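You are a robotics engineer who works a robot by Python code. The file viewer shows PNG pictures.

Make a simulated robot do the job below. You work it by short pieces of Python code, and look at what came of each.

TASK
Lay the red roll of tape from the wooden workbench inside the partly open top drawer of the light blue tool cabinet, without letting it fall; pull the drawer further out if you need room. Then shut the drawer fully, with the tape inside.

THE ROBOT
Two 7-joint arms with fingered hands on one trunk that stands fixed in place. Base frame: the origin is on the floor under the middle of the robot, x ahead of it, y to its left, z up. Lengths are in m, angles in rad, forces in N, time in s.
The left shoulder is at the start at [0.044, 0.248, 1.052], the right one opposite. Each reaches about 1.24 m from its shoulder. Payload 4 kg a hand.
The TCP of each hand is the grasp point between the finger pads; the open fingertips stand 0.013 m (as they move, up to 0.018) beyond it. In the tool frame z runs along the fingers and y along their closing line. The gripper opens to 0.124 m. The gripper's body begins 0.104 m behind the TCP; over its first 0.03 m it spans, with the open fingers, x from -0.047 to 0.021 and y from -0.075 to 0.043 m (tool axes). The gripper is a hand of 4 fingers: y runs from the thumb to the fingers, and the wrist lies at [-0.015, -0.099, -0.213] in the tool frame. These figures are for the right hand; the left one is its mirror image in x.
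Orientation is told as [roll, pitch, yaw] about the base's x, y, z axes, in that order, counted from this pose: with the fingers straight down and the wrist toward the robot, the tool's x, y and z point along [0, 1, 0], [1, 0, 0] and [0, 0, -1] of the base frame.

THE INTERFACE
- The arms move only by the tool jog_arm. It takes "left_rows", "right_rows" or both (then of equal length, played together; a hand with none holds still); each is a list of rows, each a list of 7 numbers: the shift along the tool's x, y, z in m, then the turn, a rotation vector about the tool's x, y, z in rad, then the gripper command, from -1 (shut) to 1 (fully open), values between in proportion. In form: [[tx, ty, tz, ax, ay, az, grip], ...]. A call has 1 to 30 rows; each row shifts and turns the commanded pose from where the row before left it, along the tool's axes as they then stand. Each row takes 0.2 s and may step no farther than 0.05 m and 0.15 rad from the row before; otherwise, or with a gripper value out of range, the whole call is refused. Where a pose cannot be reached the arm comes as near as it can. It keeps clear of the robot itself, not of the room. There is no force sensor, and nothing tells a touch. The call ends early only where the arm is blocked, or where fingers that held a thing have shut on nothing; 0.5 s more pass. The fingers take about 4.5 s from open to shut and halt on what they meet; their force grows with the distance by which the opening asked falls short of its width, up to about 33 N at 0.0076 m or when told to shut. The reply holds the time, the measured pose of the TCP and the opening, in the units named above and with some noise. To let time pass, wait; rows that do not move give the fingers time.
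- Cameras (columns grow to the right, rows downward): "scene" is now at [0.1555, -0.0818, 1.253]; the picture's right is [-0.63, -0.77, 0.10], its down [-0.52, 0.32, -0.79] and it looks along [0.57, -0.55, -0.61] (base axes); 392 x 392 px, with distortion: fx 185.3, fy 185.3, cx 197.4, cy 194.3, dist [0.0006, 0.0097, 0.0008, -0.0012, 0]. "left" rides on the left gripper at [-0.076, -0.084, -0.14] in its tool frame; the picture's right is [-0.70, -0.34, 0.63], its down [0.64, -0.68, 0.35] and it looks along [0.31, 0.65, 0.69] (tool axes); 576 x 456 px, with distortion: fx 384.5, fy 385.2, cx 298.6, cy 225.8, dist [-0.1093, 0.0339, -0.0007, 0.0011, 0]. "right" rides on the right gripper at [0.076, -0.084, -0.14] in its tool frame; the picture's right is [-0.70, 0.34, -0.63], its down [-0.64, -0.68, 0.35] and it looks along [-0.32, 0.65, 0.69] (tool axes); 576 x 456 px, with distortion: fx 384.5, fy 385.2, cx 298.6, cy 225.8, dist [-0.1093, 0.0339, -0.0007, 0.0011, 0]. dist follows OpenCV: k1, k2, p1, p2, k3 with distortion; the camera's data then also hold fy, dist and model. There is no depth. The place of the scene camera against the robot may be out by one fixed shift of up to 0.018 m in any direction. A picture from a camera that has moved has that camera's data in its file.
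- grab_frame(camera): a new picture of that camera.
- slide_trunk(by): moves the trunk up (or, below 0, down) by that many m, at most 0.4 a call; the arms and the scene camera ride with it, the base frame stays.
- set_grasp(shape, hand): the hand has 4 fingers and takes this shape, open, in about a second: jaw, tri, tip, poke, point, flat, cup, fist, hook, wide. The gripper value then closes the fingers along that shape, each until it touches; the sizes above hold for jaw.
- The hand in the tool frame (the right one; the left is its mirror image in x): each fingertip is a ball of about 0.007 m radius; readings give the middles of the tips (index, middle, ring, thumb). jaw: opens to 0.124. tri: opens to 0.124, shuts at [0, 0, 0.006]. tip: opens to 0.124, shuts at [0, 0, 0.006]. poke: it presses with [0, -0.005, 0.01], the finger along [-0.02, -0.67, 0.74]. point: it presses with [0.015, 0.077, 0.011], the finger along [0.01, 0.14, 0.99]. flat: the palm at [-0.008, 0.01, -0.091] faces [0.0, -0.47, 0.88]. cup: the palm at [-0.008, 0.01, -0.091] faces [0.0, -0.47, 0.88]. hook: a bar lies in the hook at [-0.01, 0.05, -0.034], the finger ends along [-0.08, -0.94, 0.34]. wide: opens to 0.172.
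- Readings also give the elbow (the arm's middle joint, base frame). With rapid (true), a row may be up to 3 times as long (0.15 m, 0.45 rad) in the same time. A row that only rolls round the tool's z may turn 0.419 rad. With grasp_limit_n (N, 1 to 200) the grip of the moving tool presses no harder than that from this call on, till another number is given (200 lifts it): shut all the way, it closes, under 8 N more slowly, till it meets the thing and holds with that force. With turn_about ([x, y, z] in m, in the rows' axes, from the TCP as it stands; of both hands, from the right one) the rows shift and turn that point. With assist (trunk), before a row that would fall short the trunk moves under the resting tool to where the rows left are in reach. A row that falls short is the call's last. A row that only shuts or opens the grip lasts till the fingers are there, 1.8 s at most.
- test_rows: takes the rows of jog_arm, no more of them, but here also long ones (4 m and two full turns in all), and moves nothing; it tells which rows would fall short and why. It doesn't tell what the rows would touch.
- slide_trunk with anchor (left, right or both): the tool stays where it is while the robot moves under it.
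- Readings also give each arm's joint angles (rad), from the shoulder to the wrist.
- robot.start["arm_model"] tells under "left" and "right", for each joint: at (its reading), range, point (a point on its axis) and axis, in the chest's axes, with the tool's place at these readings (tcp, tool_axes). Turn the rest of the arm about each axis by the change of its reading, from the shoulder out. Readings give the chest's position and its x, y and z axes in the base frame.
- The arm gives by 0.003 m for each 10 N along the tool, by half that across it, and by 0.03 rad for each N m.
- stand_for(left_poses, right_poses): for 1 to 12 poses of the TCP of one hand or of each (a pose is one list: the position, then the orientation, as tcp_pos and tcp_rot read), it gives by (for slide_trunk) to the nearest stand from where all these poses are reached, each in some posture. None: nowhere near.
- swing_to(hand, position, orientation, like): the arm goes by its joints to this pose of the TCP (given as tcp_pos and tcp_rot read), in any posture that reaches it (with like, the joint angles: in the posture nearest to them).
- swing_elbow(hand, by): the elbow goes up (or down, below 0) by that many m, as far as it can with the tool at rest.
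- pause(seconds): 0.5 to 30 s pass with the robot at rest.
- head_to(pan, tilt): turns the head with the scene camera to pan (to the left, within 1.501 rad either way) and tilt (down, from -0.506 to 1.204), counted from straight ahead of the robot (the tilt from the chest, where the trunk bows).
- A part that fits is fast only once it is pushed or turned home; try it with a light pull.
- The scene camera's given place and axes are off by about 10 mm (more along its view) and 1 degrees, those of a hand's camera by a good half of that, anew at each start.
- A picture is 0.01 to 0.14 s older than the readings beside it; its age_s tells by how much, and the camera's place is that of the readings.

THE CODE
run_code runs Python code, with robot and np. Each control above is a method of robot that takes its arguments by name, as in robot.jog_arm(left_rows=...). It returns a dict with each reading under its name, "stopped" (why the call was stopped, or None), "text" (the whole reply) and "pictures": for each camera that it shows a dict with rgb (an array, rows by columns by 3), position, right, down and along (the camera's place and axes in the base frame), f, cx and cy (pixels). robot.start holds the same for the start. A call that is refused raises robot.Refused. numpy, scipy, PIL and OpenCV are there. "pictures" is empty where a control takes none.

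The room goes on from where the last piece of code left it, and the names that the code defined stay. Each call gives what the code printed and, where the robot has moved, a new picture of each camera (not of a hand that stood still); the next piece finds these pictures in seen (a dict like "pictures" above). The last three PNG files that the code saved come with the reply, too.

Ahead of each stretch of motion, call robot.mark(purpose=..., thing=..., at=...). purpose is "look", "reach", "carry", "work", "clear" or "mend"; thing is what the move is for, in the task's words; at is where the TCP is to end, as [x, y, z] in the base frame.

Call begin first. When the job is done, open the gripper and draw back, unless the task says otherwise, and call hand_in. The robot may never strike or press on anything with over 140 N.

Request:
begin()

```text
The code runs in /workdir/runs/start0.
t: 0.0
left_tcp_pos: [0.7715, -0.1315, 1.1187]
left_tcp_rot: [0.0, 0.0, 0.002]
left_width: 0.1236
left_shape: jaw
left_fingertips: [[-0.0078, 0.0685, 0.0053], [0.009, 0.0686, 0.0045], [0.0259, 0.0708, 0.0002], [0.0002, -0.0691, 0.0003]]
left_joint angles: [1.646, 0.047, -0.852, 1.527, 0.698, -2.018, 0.984]
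left_elbow: [0.5633, 0.2439, 1.0298]
right_tcp_pos: [0.4613, -0.5115, 1.1694]
right_tcp_rot: [0.002, 0.001, 0.002]
right_width: 0.1236
right_shape: jaw
right_fingertips: [[0.0076, 0.0688, 0.0047], [-0.0098, 0.0692, 0.0054], [-0.0255, 0.0699, -0.0007], [0.0006, -0.069, 0.001]]
right_joint angles: [0.552, 1.609, 0.415, 2.169, 1.686, -1.677, 0.614]
right_elbow: [0.0652, -0.768, 1.0978]
trunk travel left (down, up): [-0.216, 0.261]
chest position: [0.0083, -0.0044, 1.0565]
chest axes: [[0.9858, 0.0011, -0.1678], [-0.0004, 1.0, 0.0044], [0.1678, -0.0043, 0.9858]]
head pan, tilt: [-0.696, 0.525]
at 0 s; pictures: scene, right, left
```

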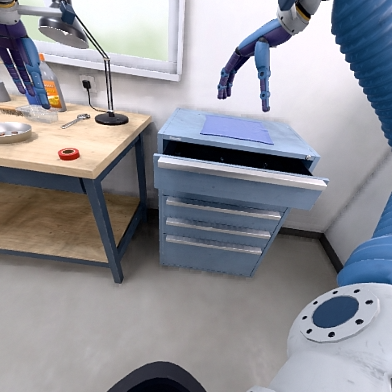

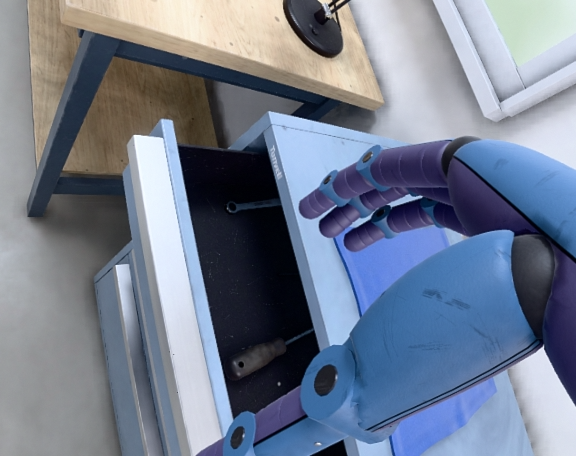

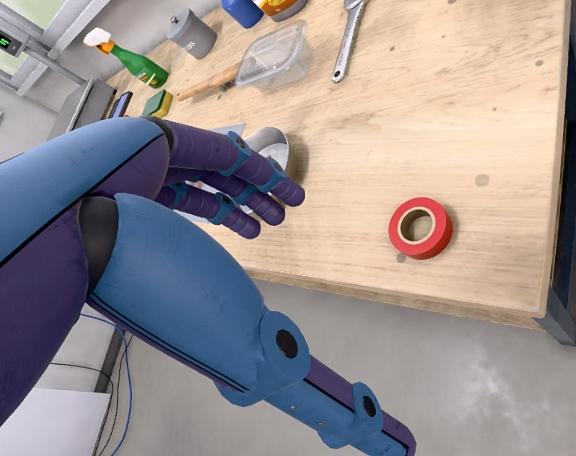

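```python
import numpy as np, cv2, json
from PIL import Image
s=robot.start
print(s.keys())
for k,v in s.items():
    if k not in('pictures','text'): print(k,v)
for c,p in s['pictures'].items():
    print(c,{k:v for k,v in p.items() if k!='rgb'})
P0=s['pictures']
def up(p,name,k=2,box=None):
    im=Image.fromarray(np.asarray(p['rgb']).astype(np.uint8))
    if box: im=im.crop(box)
    im.resize((int(im.width*k),int(im.height*k)),Image.LANCZOS).save(name)
up(P0['scene'],'s.png',3);up(P0['right'],'r.png',2);up(P0['left'],'l.png',2)
```

```text
dict_keys(['stopped', 'text', 't', 'left_tcp_pos', 'left_tcp_rot', 'left_width', 'left_shape', 'left_fingertips', 'left_joint angles', 'left_elbow', 'right_tcp_pos', 'right_tcp_rot', 'right_width', 'right_shape', 'right_fingertips', 'right_joint angles', 'right_elbow', 'trunk travel left (down, up)', 'chest position', 'chest axes', 'head pan, tilt', 'pictures', 'arm_model'])
stopped None
t 0.0
left_tcp_pos [0.7715, -0.1315, 1.1187]
left_tcp_rot [0.0, 0.0, 0.002]
left_width 0.1236
left_shape jaw
left_fingertips [[-0.0078, 0.0685, 0.0053], [0.009, 0.0686, 0.0045], [0.0259, 0.0708, 0.0002], [0.0002, -0.0691, 0.0003]]
left_joint angles [1.646, 0.047, -0.852, 1.527, 0.698, -2.018, 0.984]
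left_elbow [0.5633, 0.2439, 1.0298]
right_tcp_pos [0.4613, -0.5115, 1.1694]
right_tcp_rot [0.002, 0.001, 0.002]
right_width 0.1236
right_shape jaw
right_fingertips [[0.0076, 0.0688, 0.0047], [-0.0098, 0.0692, 0.0054], [-0.0255, 0.0699, -0.0007], [0.0006, -0.069, 0.001]]
right_joint angles [0.552, 1.609, 0.415, 2.169, 1.686, -1.677, 0.614]
right_elbow [0.0652, -0.768, 1.0978]
trunk travel left (down, up) [-0.216, 0.261]
chest position [0.0083, -0.0044, 1.0565]
chest axes [[0.9858, 0.0011, -0.1678], [-0.0004, 1.0, 0.0044], [0.1678, -0.0043, 0.9858]]
head pan, tilt [-0.696, 0.525]
arm_model {'left': {'at': [1.64654, 0.04643, -0.85207, 1.52629, 0.69726, -2.01778, 0.98506], 'range': [[-1.15192, 2.96706], [-0.40143, 2.56563], [-2.56563, 2.56563], [0.03491, 2.51327], [-2.86234, 2.86234], [-2.00713, 2.00713], [-3.00197, 3.00197]], 'point': [[0.035, 0.1674, 0.0007], [0.0351, 0.2527, 0.0003], [0.1904, 0.2599, 0.0128], [0.5522, 0.2493, 0.0661], [0.5925, 0.1376, 0.1701], [0.6009, -0.1059, 0.3873], [0.641, -0.1062, 0.3497]], 'axis': [[-0.0007, -1.0, 0.0044], [-0.0803, 0.0044, 0.9968], [-0.9957, -0.0461, -0.08], [0.0904, -0.661, -0.7449], [-0.0258, 0.7461, -0.6653], [-0.57, -0.5577, -0.6034], [-0.7294, 0.0055, 0.684]], 'slides': [False, False, False, False, False, False, False], 'tcp': [0.735, -0.1225, 0.1943], 'tool_axes': [[0.0, 1.0, -0.008], [0.9853, 0.0014, 0.1709], [0.1709, -0.0079, -0.9853]]}, 'right': {'at': [0.55135, 1.60867, 0.41521, 2.16927, 1.68599, -1.67796, 0.61436], 'range': [[-1.15192, 2.96706], [-0.40143, 2.56563], [-2.56563, 2.56563], [0.03491, 2.51327], [-2.86234, 2.86234], [-2.00713, 2.00713], [-3.00197, 3.00197]], 'point': [[0.0348, -0.1581, 0.0021], [0.0347, -0.2434, 0.0025], [0.0315, -0.3992, 0.0082], [0.0446, -0.7622, 0.0516], [0.129, -0.7032, 0.1713], [0.2851,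 -0.5145, 0.3871], [0.3252, -0.5149, 0.3495]], 'axis': [[-0.0007, -1.0, 0.0044], [-0.8494, -0.0017, -0.5278], [-0.0207, -0.9991, 0.0365], [-0.8251, 0.0377, 0.5637], [0.4781, 0.5781, 0.6612], [0.3937, -0.814, 0.4271], [0.7295, -0.006, -0.6839]], 'slides': [False, False, False, False, False, False, False], 'tcp': [0.4191, -0.5012, 0.1939], 'tool_axes': [[0.0007, 1.0, -0.008], [0.9853, 0.0007, 0.171], [0.171, -0.008, -0.9852]]}}
scene {'position': array([ 0.1555, -0.0818,  1.253 ]), 'right': array([-0.6315, -0.7684,  0.1041]), 'down': array([-0.5249,  0.3247, -0.7868]), 'along': array([ 0.5707, -0.5515, -0.6084]), 'f': 185.3, 'cx': 197.4, 'cy': 194.3, 'fy': 185.3, 'dist': array([ 0.0006,  0.0097,  0.0008, -0.0012,  0.    ]), 'model': 'radial', 'age_s': 0.046}
right {'position': array([ 0.3761, -0.4355,  1.3079]), 'right': array([ 0.3385, -0.6965,  0.6326]), 'down': array([-0.6814, -0.6451, -0.3458]), 'along': array([ 0.649 , -0.3141, -0.6929]), 'f': 384.5, 'cx': 298.6, 'cy': 225.8, 'fy': 385.2, 'dist': array([-0.1093,  0.0339, -0.0007,  0.0011,  0.    ]), 'model': 'radial', 'age_s': 0.04}
left {'position': array([ 0.6872, -0.2079,  1.2579]), 'right': array([-0.3383, -0.6961, -0.6333]), 'down': array([-0.682 ,  0.645 , -0.3447]), 'along': array([ 0.6485,  0.3153, -0.6929]), 'f': 384.5, 'cx': 298.6, 'cy': 225.8, 'fy': 385.2, 'dist': array([-0.1093,  0.0339, -0.0007,  0.0011,  0.    ]), 'model': 'radial', 'age_s': 0.043}
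at 0 s; pictures: s.png, r.png, l.png
```

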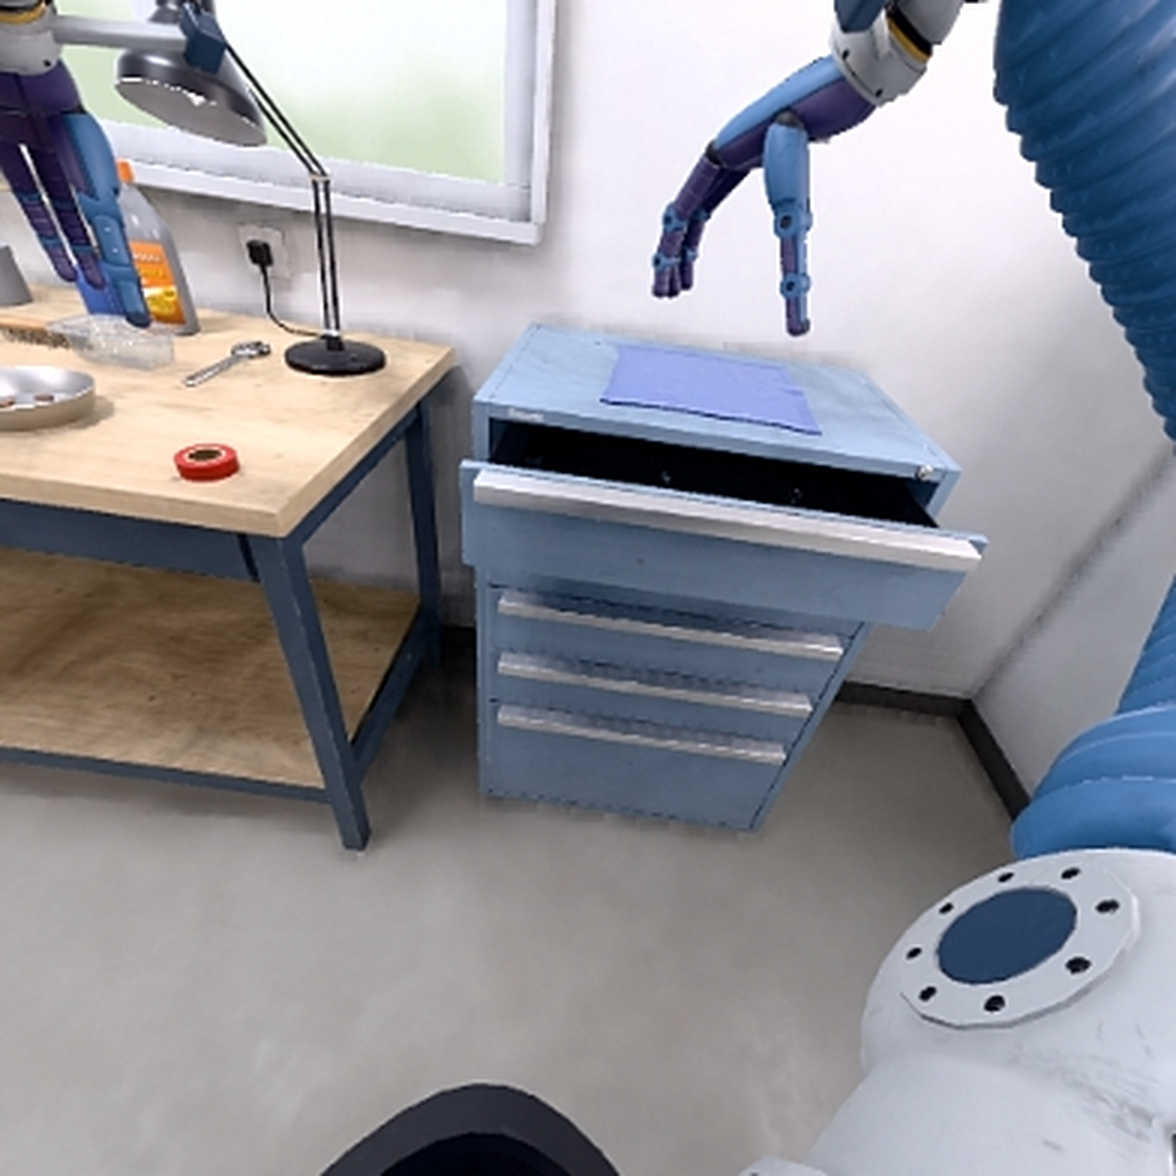

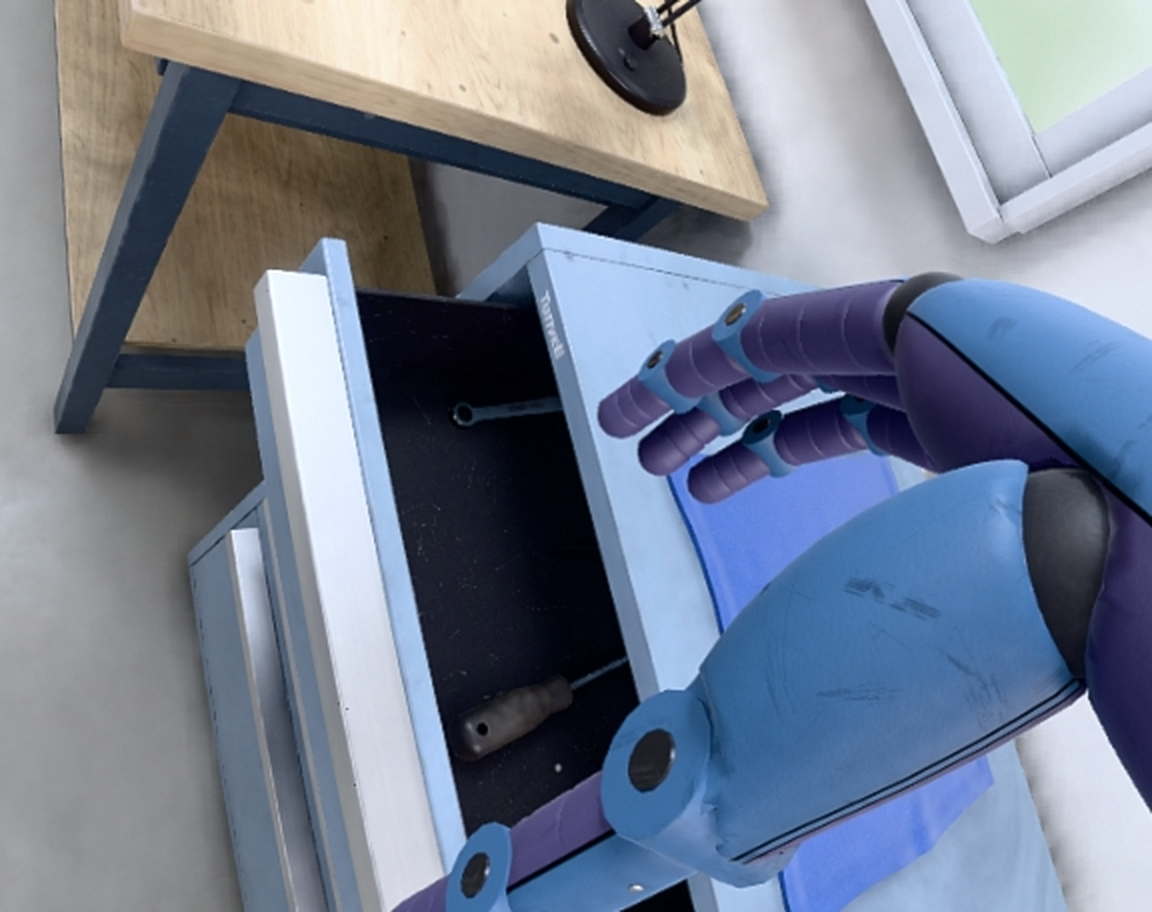

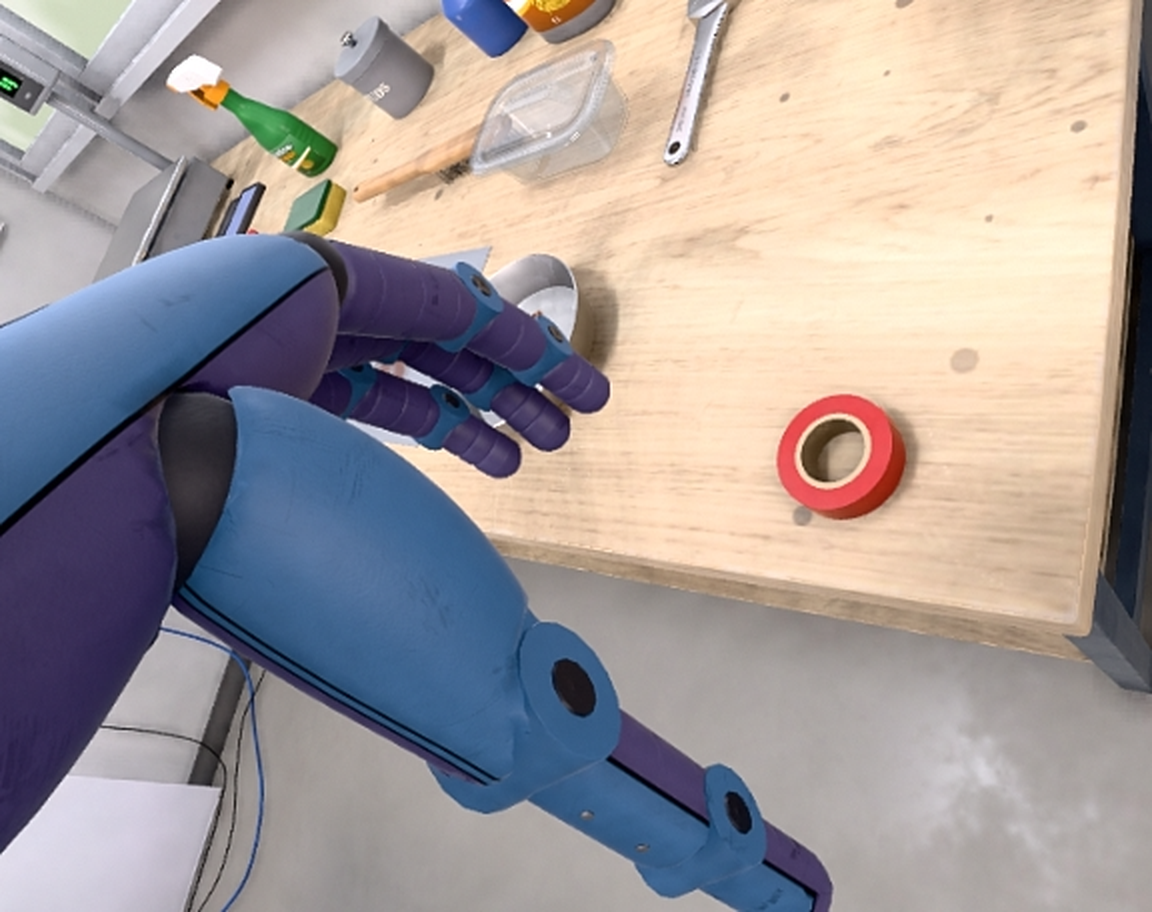

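```python
from scipy.spatial.transform import Rotation as Rot
from PIL import ImageDraw
np.set_printoptions(precision=4,suppress=True,linewidth=150)
def K(p): return np.array([[p['f'],0,p['cx']],[0,p['fy'],p['cy']],[0,0,1.]])
def Rc(p):
    R=np.array([p['right'],p['down'],p['along']]).T
    U,_,V=np.linalg.svd(R); return U@V
def ray(p,uv):
    n=cv2.undistortPoints(np.array([[uv]],float),K(p),np.array(p['dist'],float))[0,0]
    d=Rc(p)@np.array([n[0],n[1],1]); return np.array(p['position']),d/np.linalg.norm(d)
def proj(p,X):
    X=np.atleast_2d(np.array(X,float)); Xc=(X-p['position'])@Rc(p)
    return cv2.projectPoints(Xc,np.zeros(3),np.zeros(3),K(p),np.array(p['dist'],float))[0][:,0]
def tri(*obs):
    A=np.zeros((3,3));b=np.zeros(3);rs=[ray(p,uv) for p,uv in obs]
    for o,d in rs:
        M=np.eye(3)-np.outer(d,d);A+=M;b+=M@o
    X=np.linalg.solve(A,b)
    return X,[round(float(np.linalg.norm(np.cross(X-o,d))),4) for o,d in rs]
def onz(p,uv,z):
    o,d=ray(p,uv);return o+d*(z-o[2])/d[2]
def crop(p,box,k,gamma=1,grid=10):
    a=np.asarray(p['rgb']).astype(float)/255
    im=Image.fromarray((a**gamma*255).astype(np.uint8)).crop(box)
    im=im.resize((im.width*k,im.height*k),Image.BICUBIC);d=ImageDraw.Draw(im)
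    if grid:
        for x in range((box[0]//grid+1)*grid,box[2],grid):
            X=(x-box[0]+.5)*k; d.line([X,0,X,8],fill='yellow');d.text((X+2,8),str(x),fill='magenta')
            for y in range((box[1]//grid+1)*grid,box[3],grid):
                Y=(y-box[1]+.5)*k; d.ellipse([X-1,Y-1,X+1,Y+1],fill='lime')
        for y in range((box[1]//grid+1)*grid,box[3],grid):
            Y=(y-box[1]+.5)*k; d.line([0,Y,8,Y],fill='yellow');d.text((10,Y-4),str(y),fill='magenta')
    return im
crop(P0['scene'],(140,95,340,225),6).save('a.png')
crop(P0['scene'],(40,100,170,200),8).save('b.png')
crop(P0['right'],(100,90,330,260),5,gamma=.6).save('c.png')
```

```text
at 0 s; pictures: a.png, b.png, c.png
```

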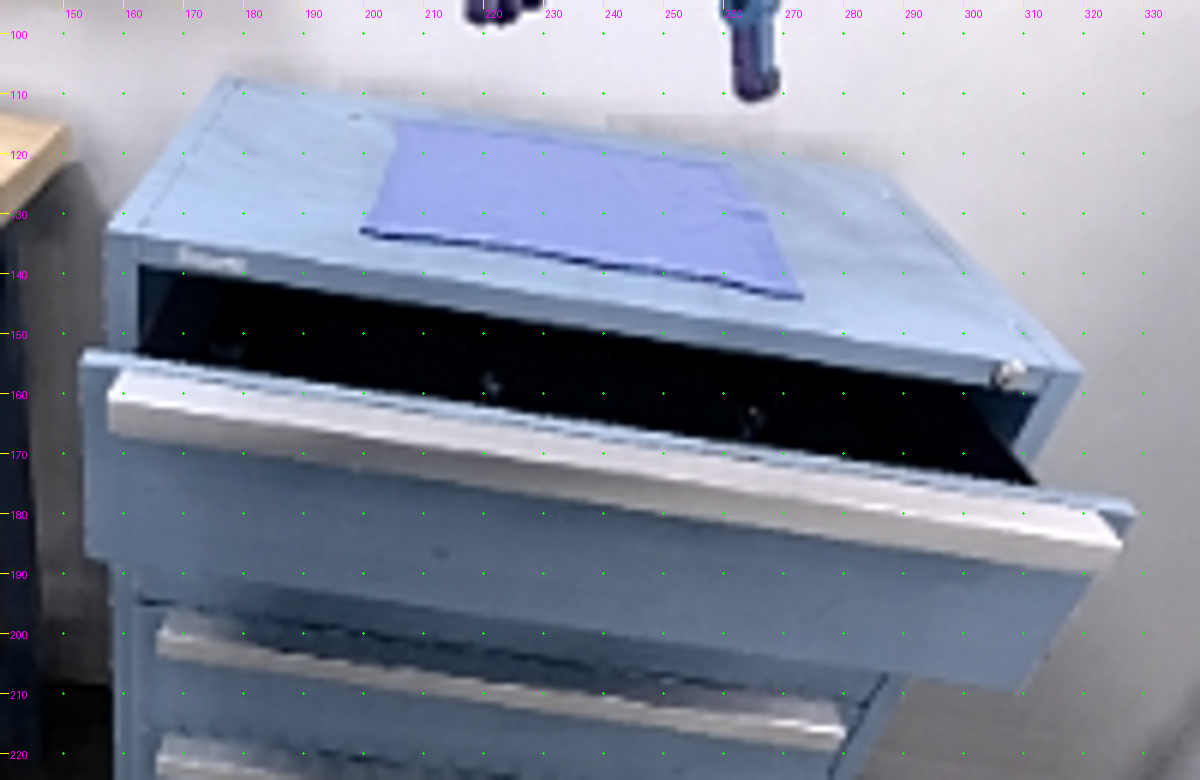

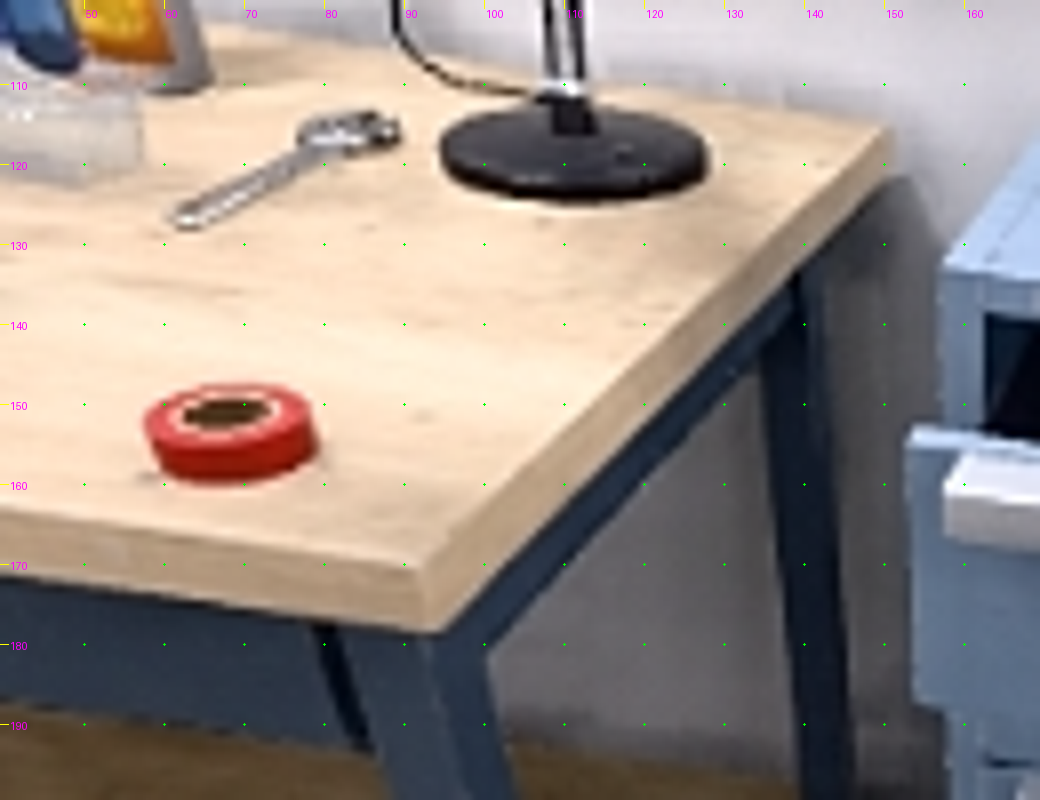

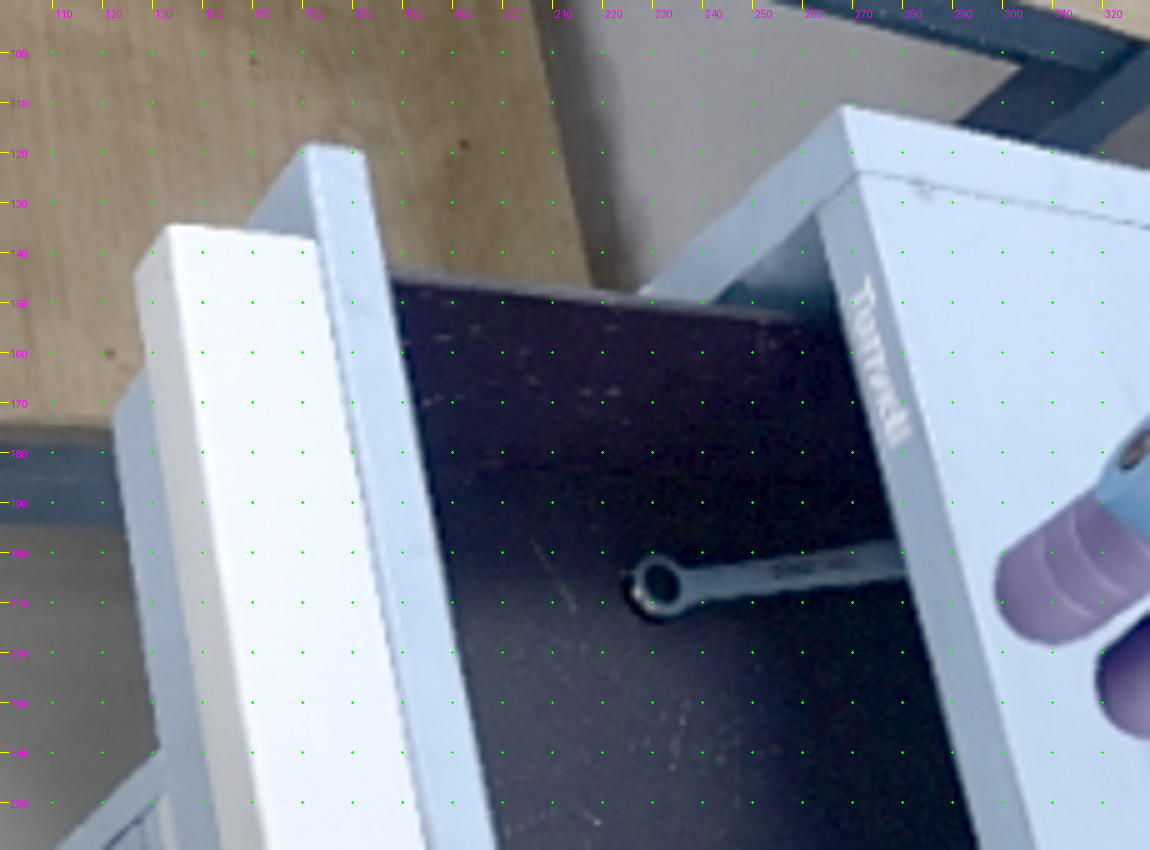

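```python
S,R_,L=P0['scene'],P0['right'],P0['left']
print('cab top FL',tri((S,(157.2,132)),(R_,(268.5,110.7))))
print('drawer front top L outer',tri((S,(153,155)),(R_,(160.7,118.3))))
print('drawer front top L inner',tri((S,(153.8,152.7)),(R_,(172,119.5))))
print('drawer front bottom L',tri((S,(153.8,187)),(R_,(122,173))))
print('handle top front L',tri((S,(157.7,161)),(R_,(133.3,134.6))))
print('handle top back L',tri((S,(160,156)),(R_,(162.3,137.6))))
print('handle bottom front L',tri((S,(157.7,166.7)),(R_,(126.5,144.5))))
print('bench back R top',tri((S,(151,115.3)),(R_,(383.5,102.3))))
print('bench front R top',tri((S,(91.7,170.3)),(L,(544,316))))
print('bench front R bottom',tri((S,(94,178.7)),(R_,(61,23))))
print('tape top',tri((S,(67.8,151)),(L,(416.7,225.3))))
print('wrench hole',tri((S,(63,126.4)),(L,(337.5,74.5))))
print('cab floor FL',tri((S,(159.5,264.5)),(R_,(93,279))))
print('bench foot',tri((S,(115.3,282.3)),(R_,(27,216))))
print('cab floor FL z0',onz(S,(159.5,264.5),0),onz(R_,(93,279),0),'FR',onz(S,(252,277),0))
crop(L,(370,180,470,280),10).save('a.png')
crop(R_,(150,130,360,456),4,gamma=.5,grid=20).save('b.png')
crop(S,(140,180,300,290),7).save('c.png')
```

```text
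cab top FL (array([ 0.8317, -0.4664,  0.9654]), [0.0082, 0.0082])
drawer front top L outer (array([ 0.7049, -0.3752,  0.939 ]), [0.0069, 0.0069])
drawer front top L inner (array([ 0.715 , -0.3848,  0.9409]), [0.0076, 0.0076])
drawer front bottom L (array([ 0.7009, -0.3732,  0.7996]), [0.0095, 0.0095])
handle top front L (array([ 0.6602, -0.3687,  0.9379]), [0.0068, 0.0068])
handle top back L (array([ 0.6842, -0.3924,  0.94  ]), [0.0075, 0.0075])
handle bottom front L (array([ 0.6597, -0.3681,  0.9159]), [0.0071, 0.0071])
bench back R top (array([ 1.2994, -0.685 ,  0.8872]), [0.0073, 0.0073])
bench front R top (array([ 0.7646, -0.1916,  0.9055]), [0.014, 0.014])
bench front R bottom (array([ 0.7768, -0.1824,  0.861 ]), [0.0059, 0.0059])
tape top (array([ 0.8965, -0.1565,  0.9233]), [0.0144, 0.0144])
wrench hole (array([ 1.1903, -0.1984,  0.9114]), [0.018, 0.018])
cab floor FL (array([ 0.8199, -0.4537,  0.0047]), [0.0113, 0.0113])
bench foot (array([ 0.8625, -0.1683,  0.008 ]), [0.0244, 0.0244])
cab floor FL z0 [ 0.8327 -0.4493 -0.    ] [ 0.8119 -0.4603  0.    ] FR [ 0.3589 -0.9365  0.    ]
at 0 s; pictures: a.png, b.png, c.png
```

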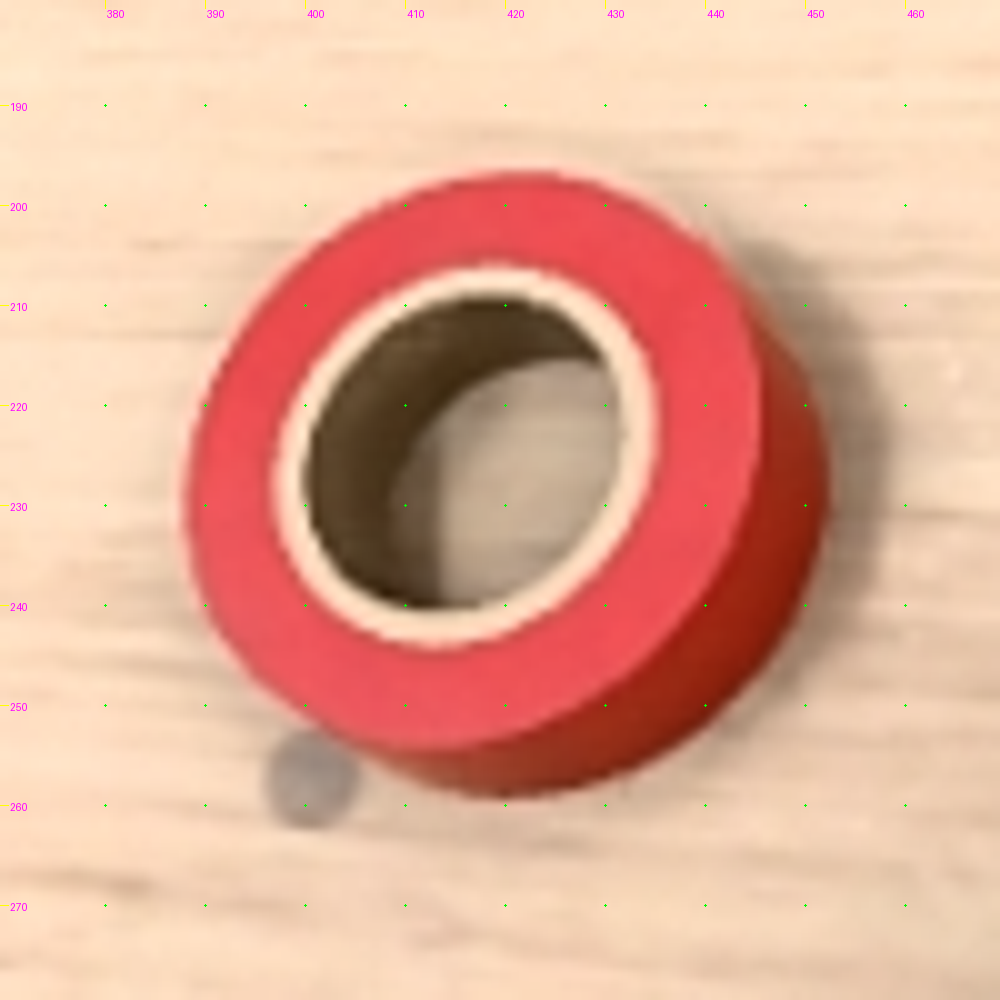

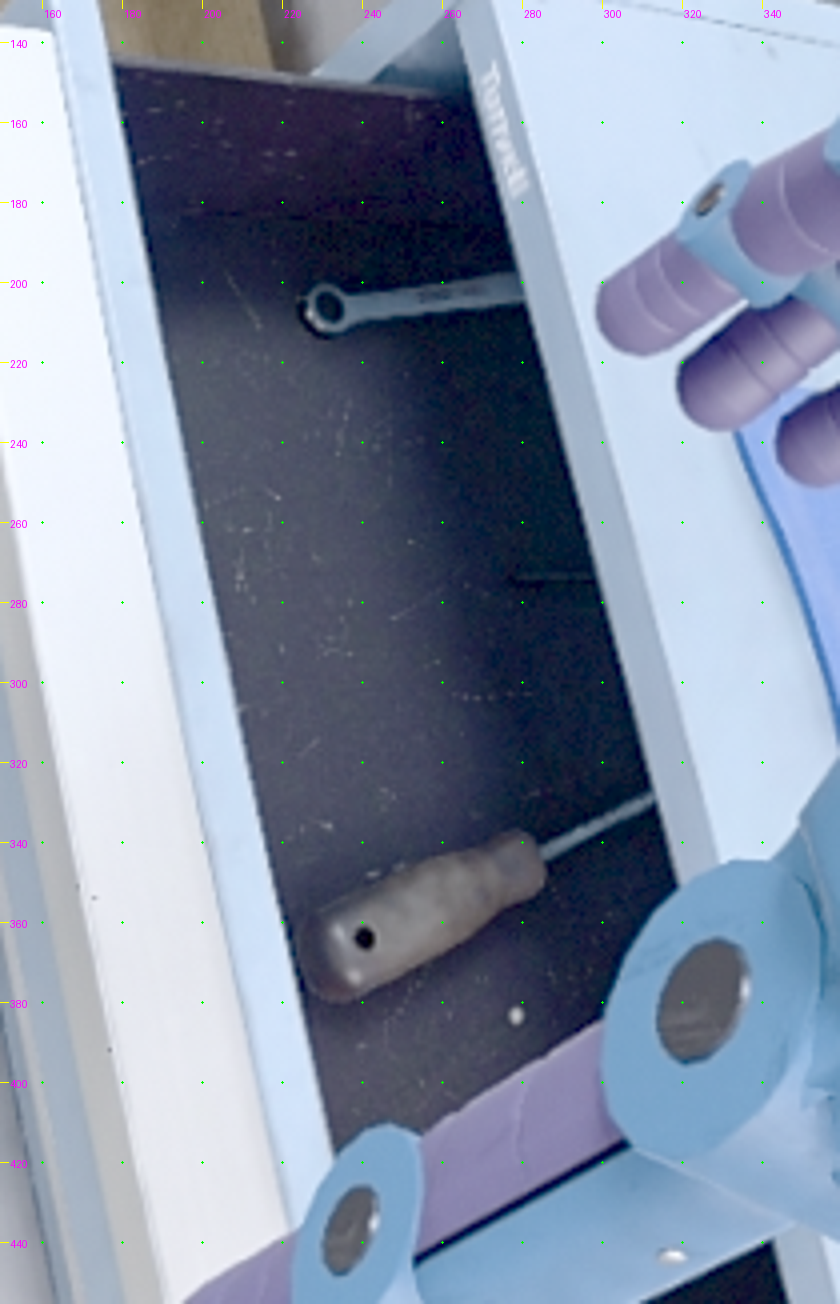

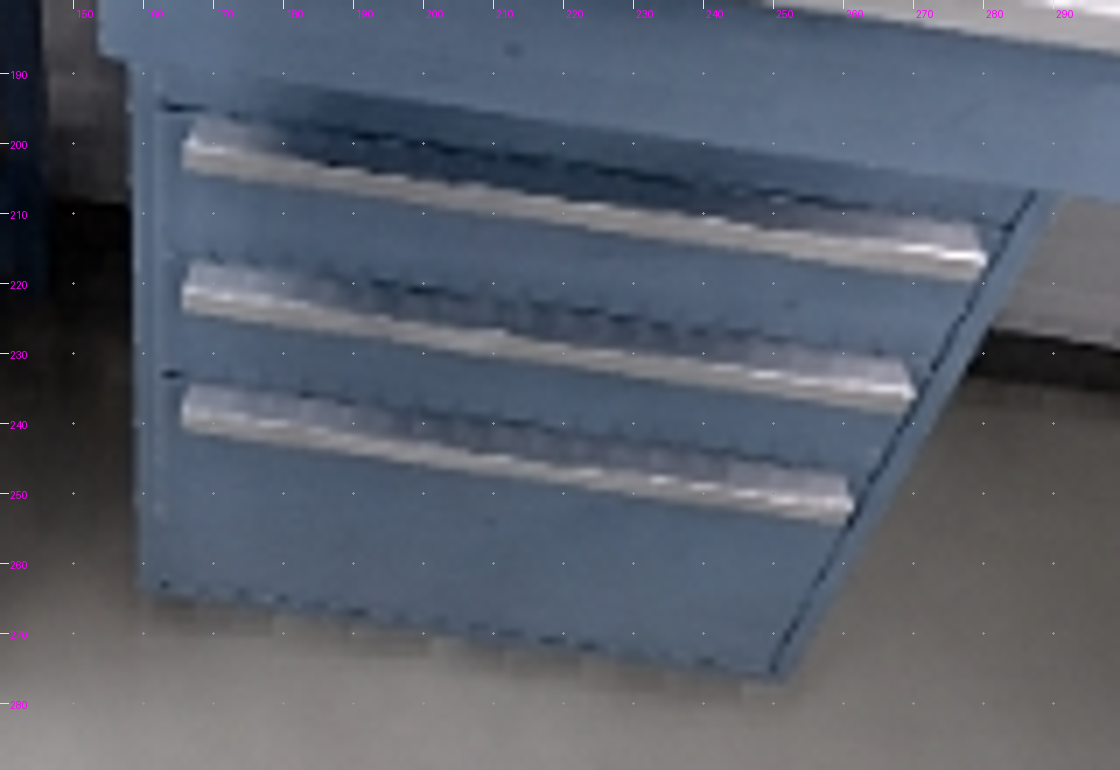

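```python
R0=np.array([[0,1,0],[1,0,0],[0,0,-1.]]).T
def Rtool(rot): return Rot.from_euler('xyz',rot).as_matrix()@R0
def rot_of(R): return Rot.from_matrix(R@R0.T).as_euler('xyz')
def avg(cam,n=6):
    fr=[robot.grab_frame(camera=cam) for _ in range(n)]
    ps=[f['pictures'][cam] for f in fr]
    p=dict(ps[-1]); p['rgb']=np.mean([q['rgb'] for q in ps],0)
    for k in('position','right','down','along'): p[k]=np.mean([q[k] for q in ps],0)
    return p,fr[-1]
S,f=avg('scene');R_,_=avg('right');L,_=avg('left')
print({k:v for k,v in f.items() if k!='pictures'})
for p in(S,R_,L): print(p['position'],p['right'],p['down'],p['along'])
def tips(st,h): return np.array(st[h+'_tcp_pos'])+np.array(st[h+'_fingertips'])@Rtool(st[h+'_tcp_rot']).T
def mark(im,p,box,k,Xs,r=0.007,col='red'):
    d=ImageDraw.Draw(im)
    for X in Xs:
        v=X-p['position'];v/=np.linalg.norm(v);a=np.cross(v,[0,0.3,1]);a/=np.linalg.norm(a);b=np.cross(v,a)
        uv=proj(p,[X+r*(a*np.cos(t)+b*np.sin(t)) for t in np.linspace(0,6.283,30)])
        d.line([((u-box[0]+.5)*k,(w-box[1]+.5)*k) for u,w in uv],fill=col)
    return im
b=(0,0,300,130);mark(crop(S,b,4,grid=0),S,b,4,list(tips(s,'left'))+list(tips(s,'right'))).save('a.png')
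b=(180,150,420,456);mark(crop(R_,b,4,grid=20),R_,b,4,tips(s,'right')).save('b.png')
b=(190,150,430,456);mark(crop(L,b,4,grid=20),L,b,4,tips(s,'left')).save('c.png')
```

```text
{'stopped': None, 'text': 'taken', 'taken': ''}
[ 0.1555 -0.0818  1.253 ] [-0.6315 -0.7684  0.1041] [-0.5249  0.3247 -0.7868] [ 0.5707 -0.5515 -0.6084]
[ 0.3761 -0.4355  1.3079] [ 0.3385 -0.6965  0.6326] [-0.6814 -0.6451 -0.3458] [ 0.649  -0.3141 -0.6929]
[ 0.6872 -0.2079  1.2579] [-0.3383 -0.6961 -0.6333] [-0.682   0.645  -0.3447] [ 0.6485  0.3153 -0.6929]
at 0 s; pictures: a.png, b.png, c.png
```

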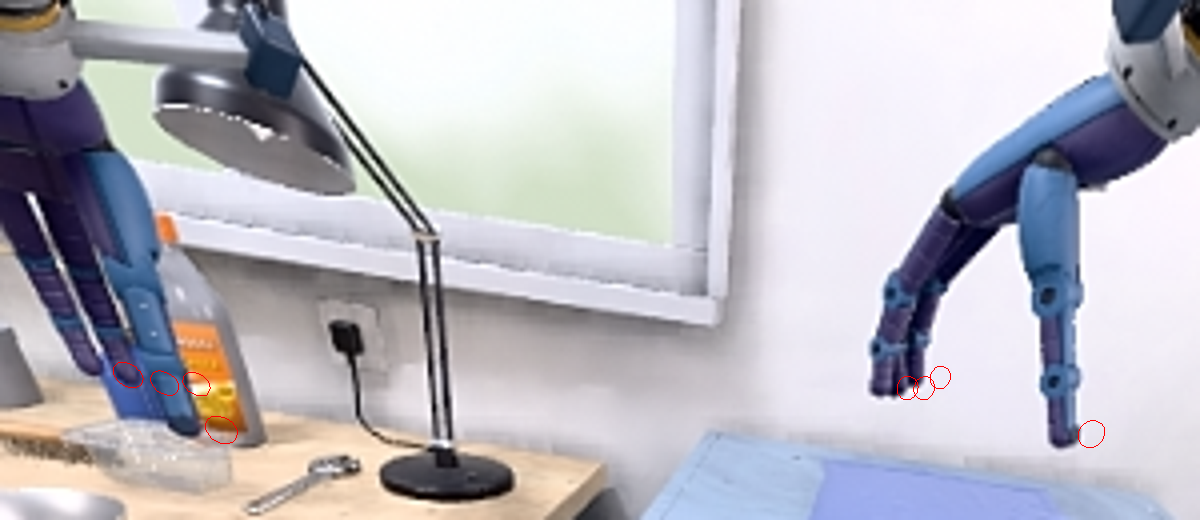

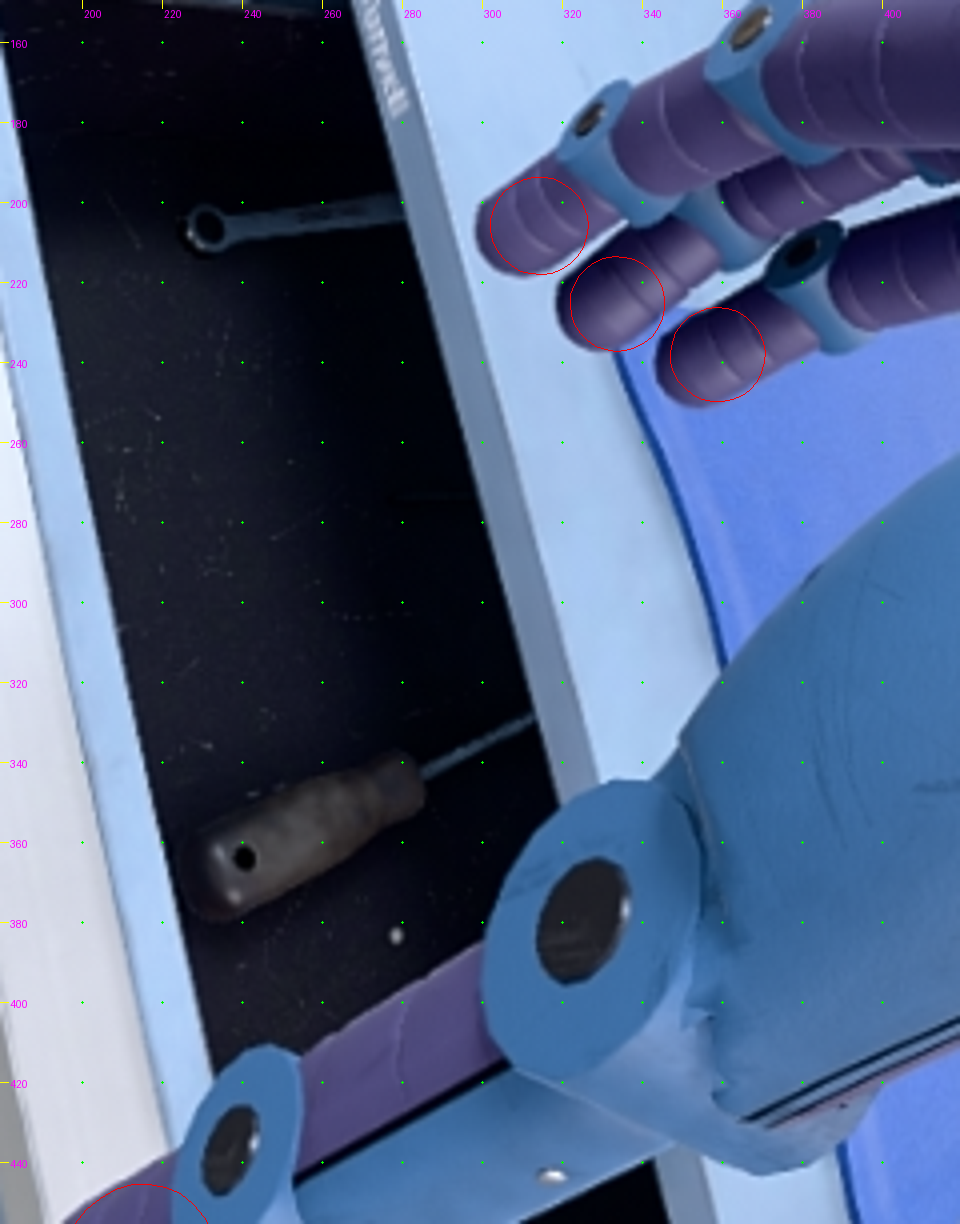

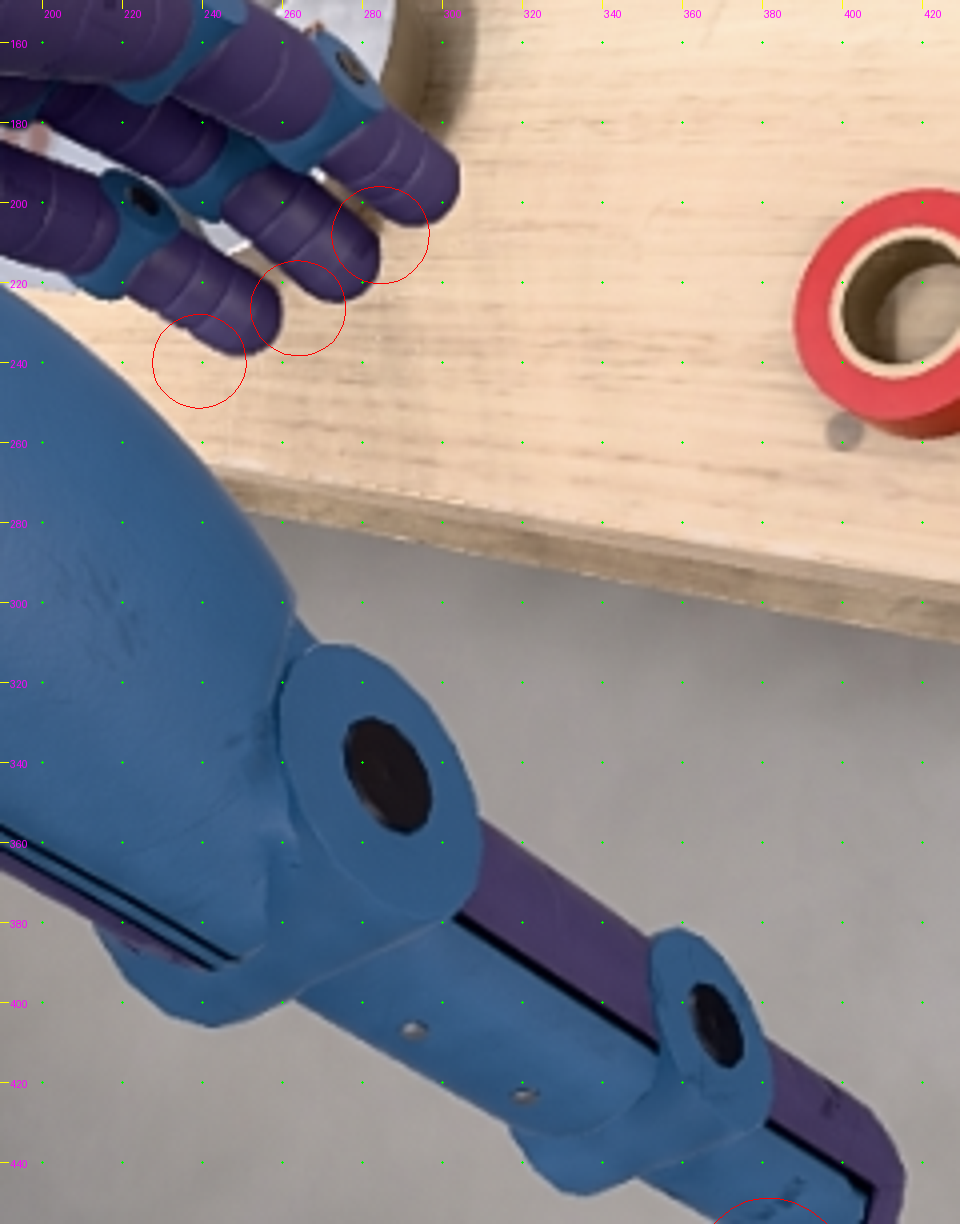

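```python
crop(R_,(0,0,400,130),3,grid=20).save('a.png')
crop(L,(230,0,576,360),3,grid=20).save('b.png')
crop(R_,(80,100,380,456),3,gamma=.45,grid=20).save('c.png')
```

```text
at 0 s; pictures: a.png, b.png, c.png
```

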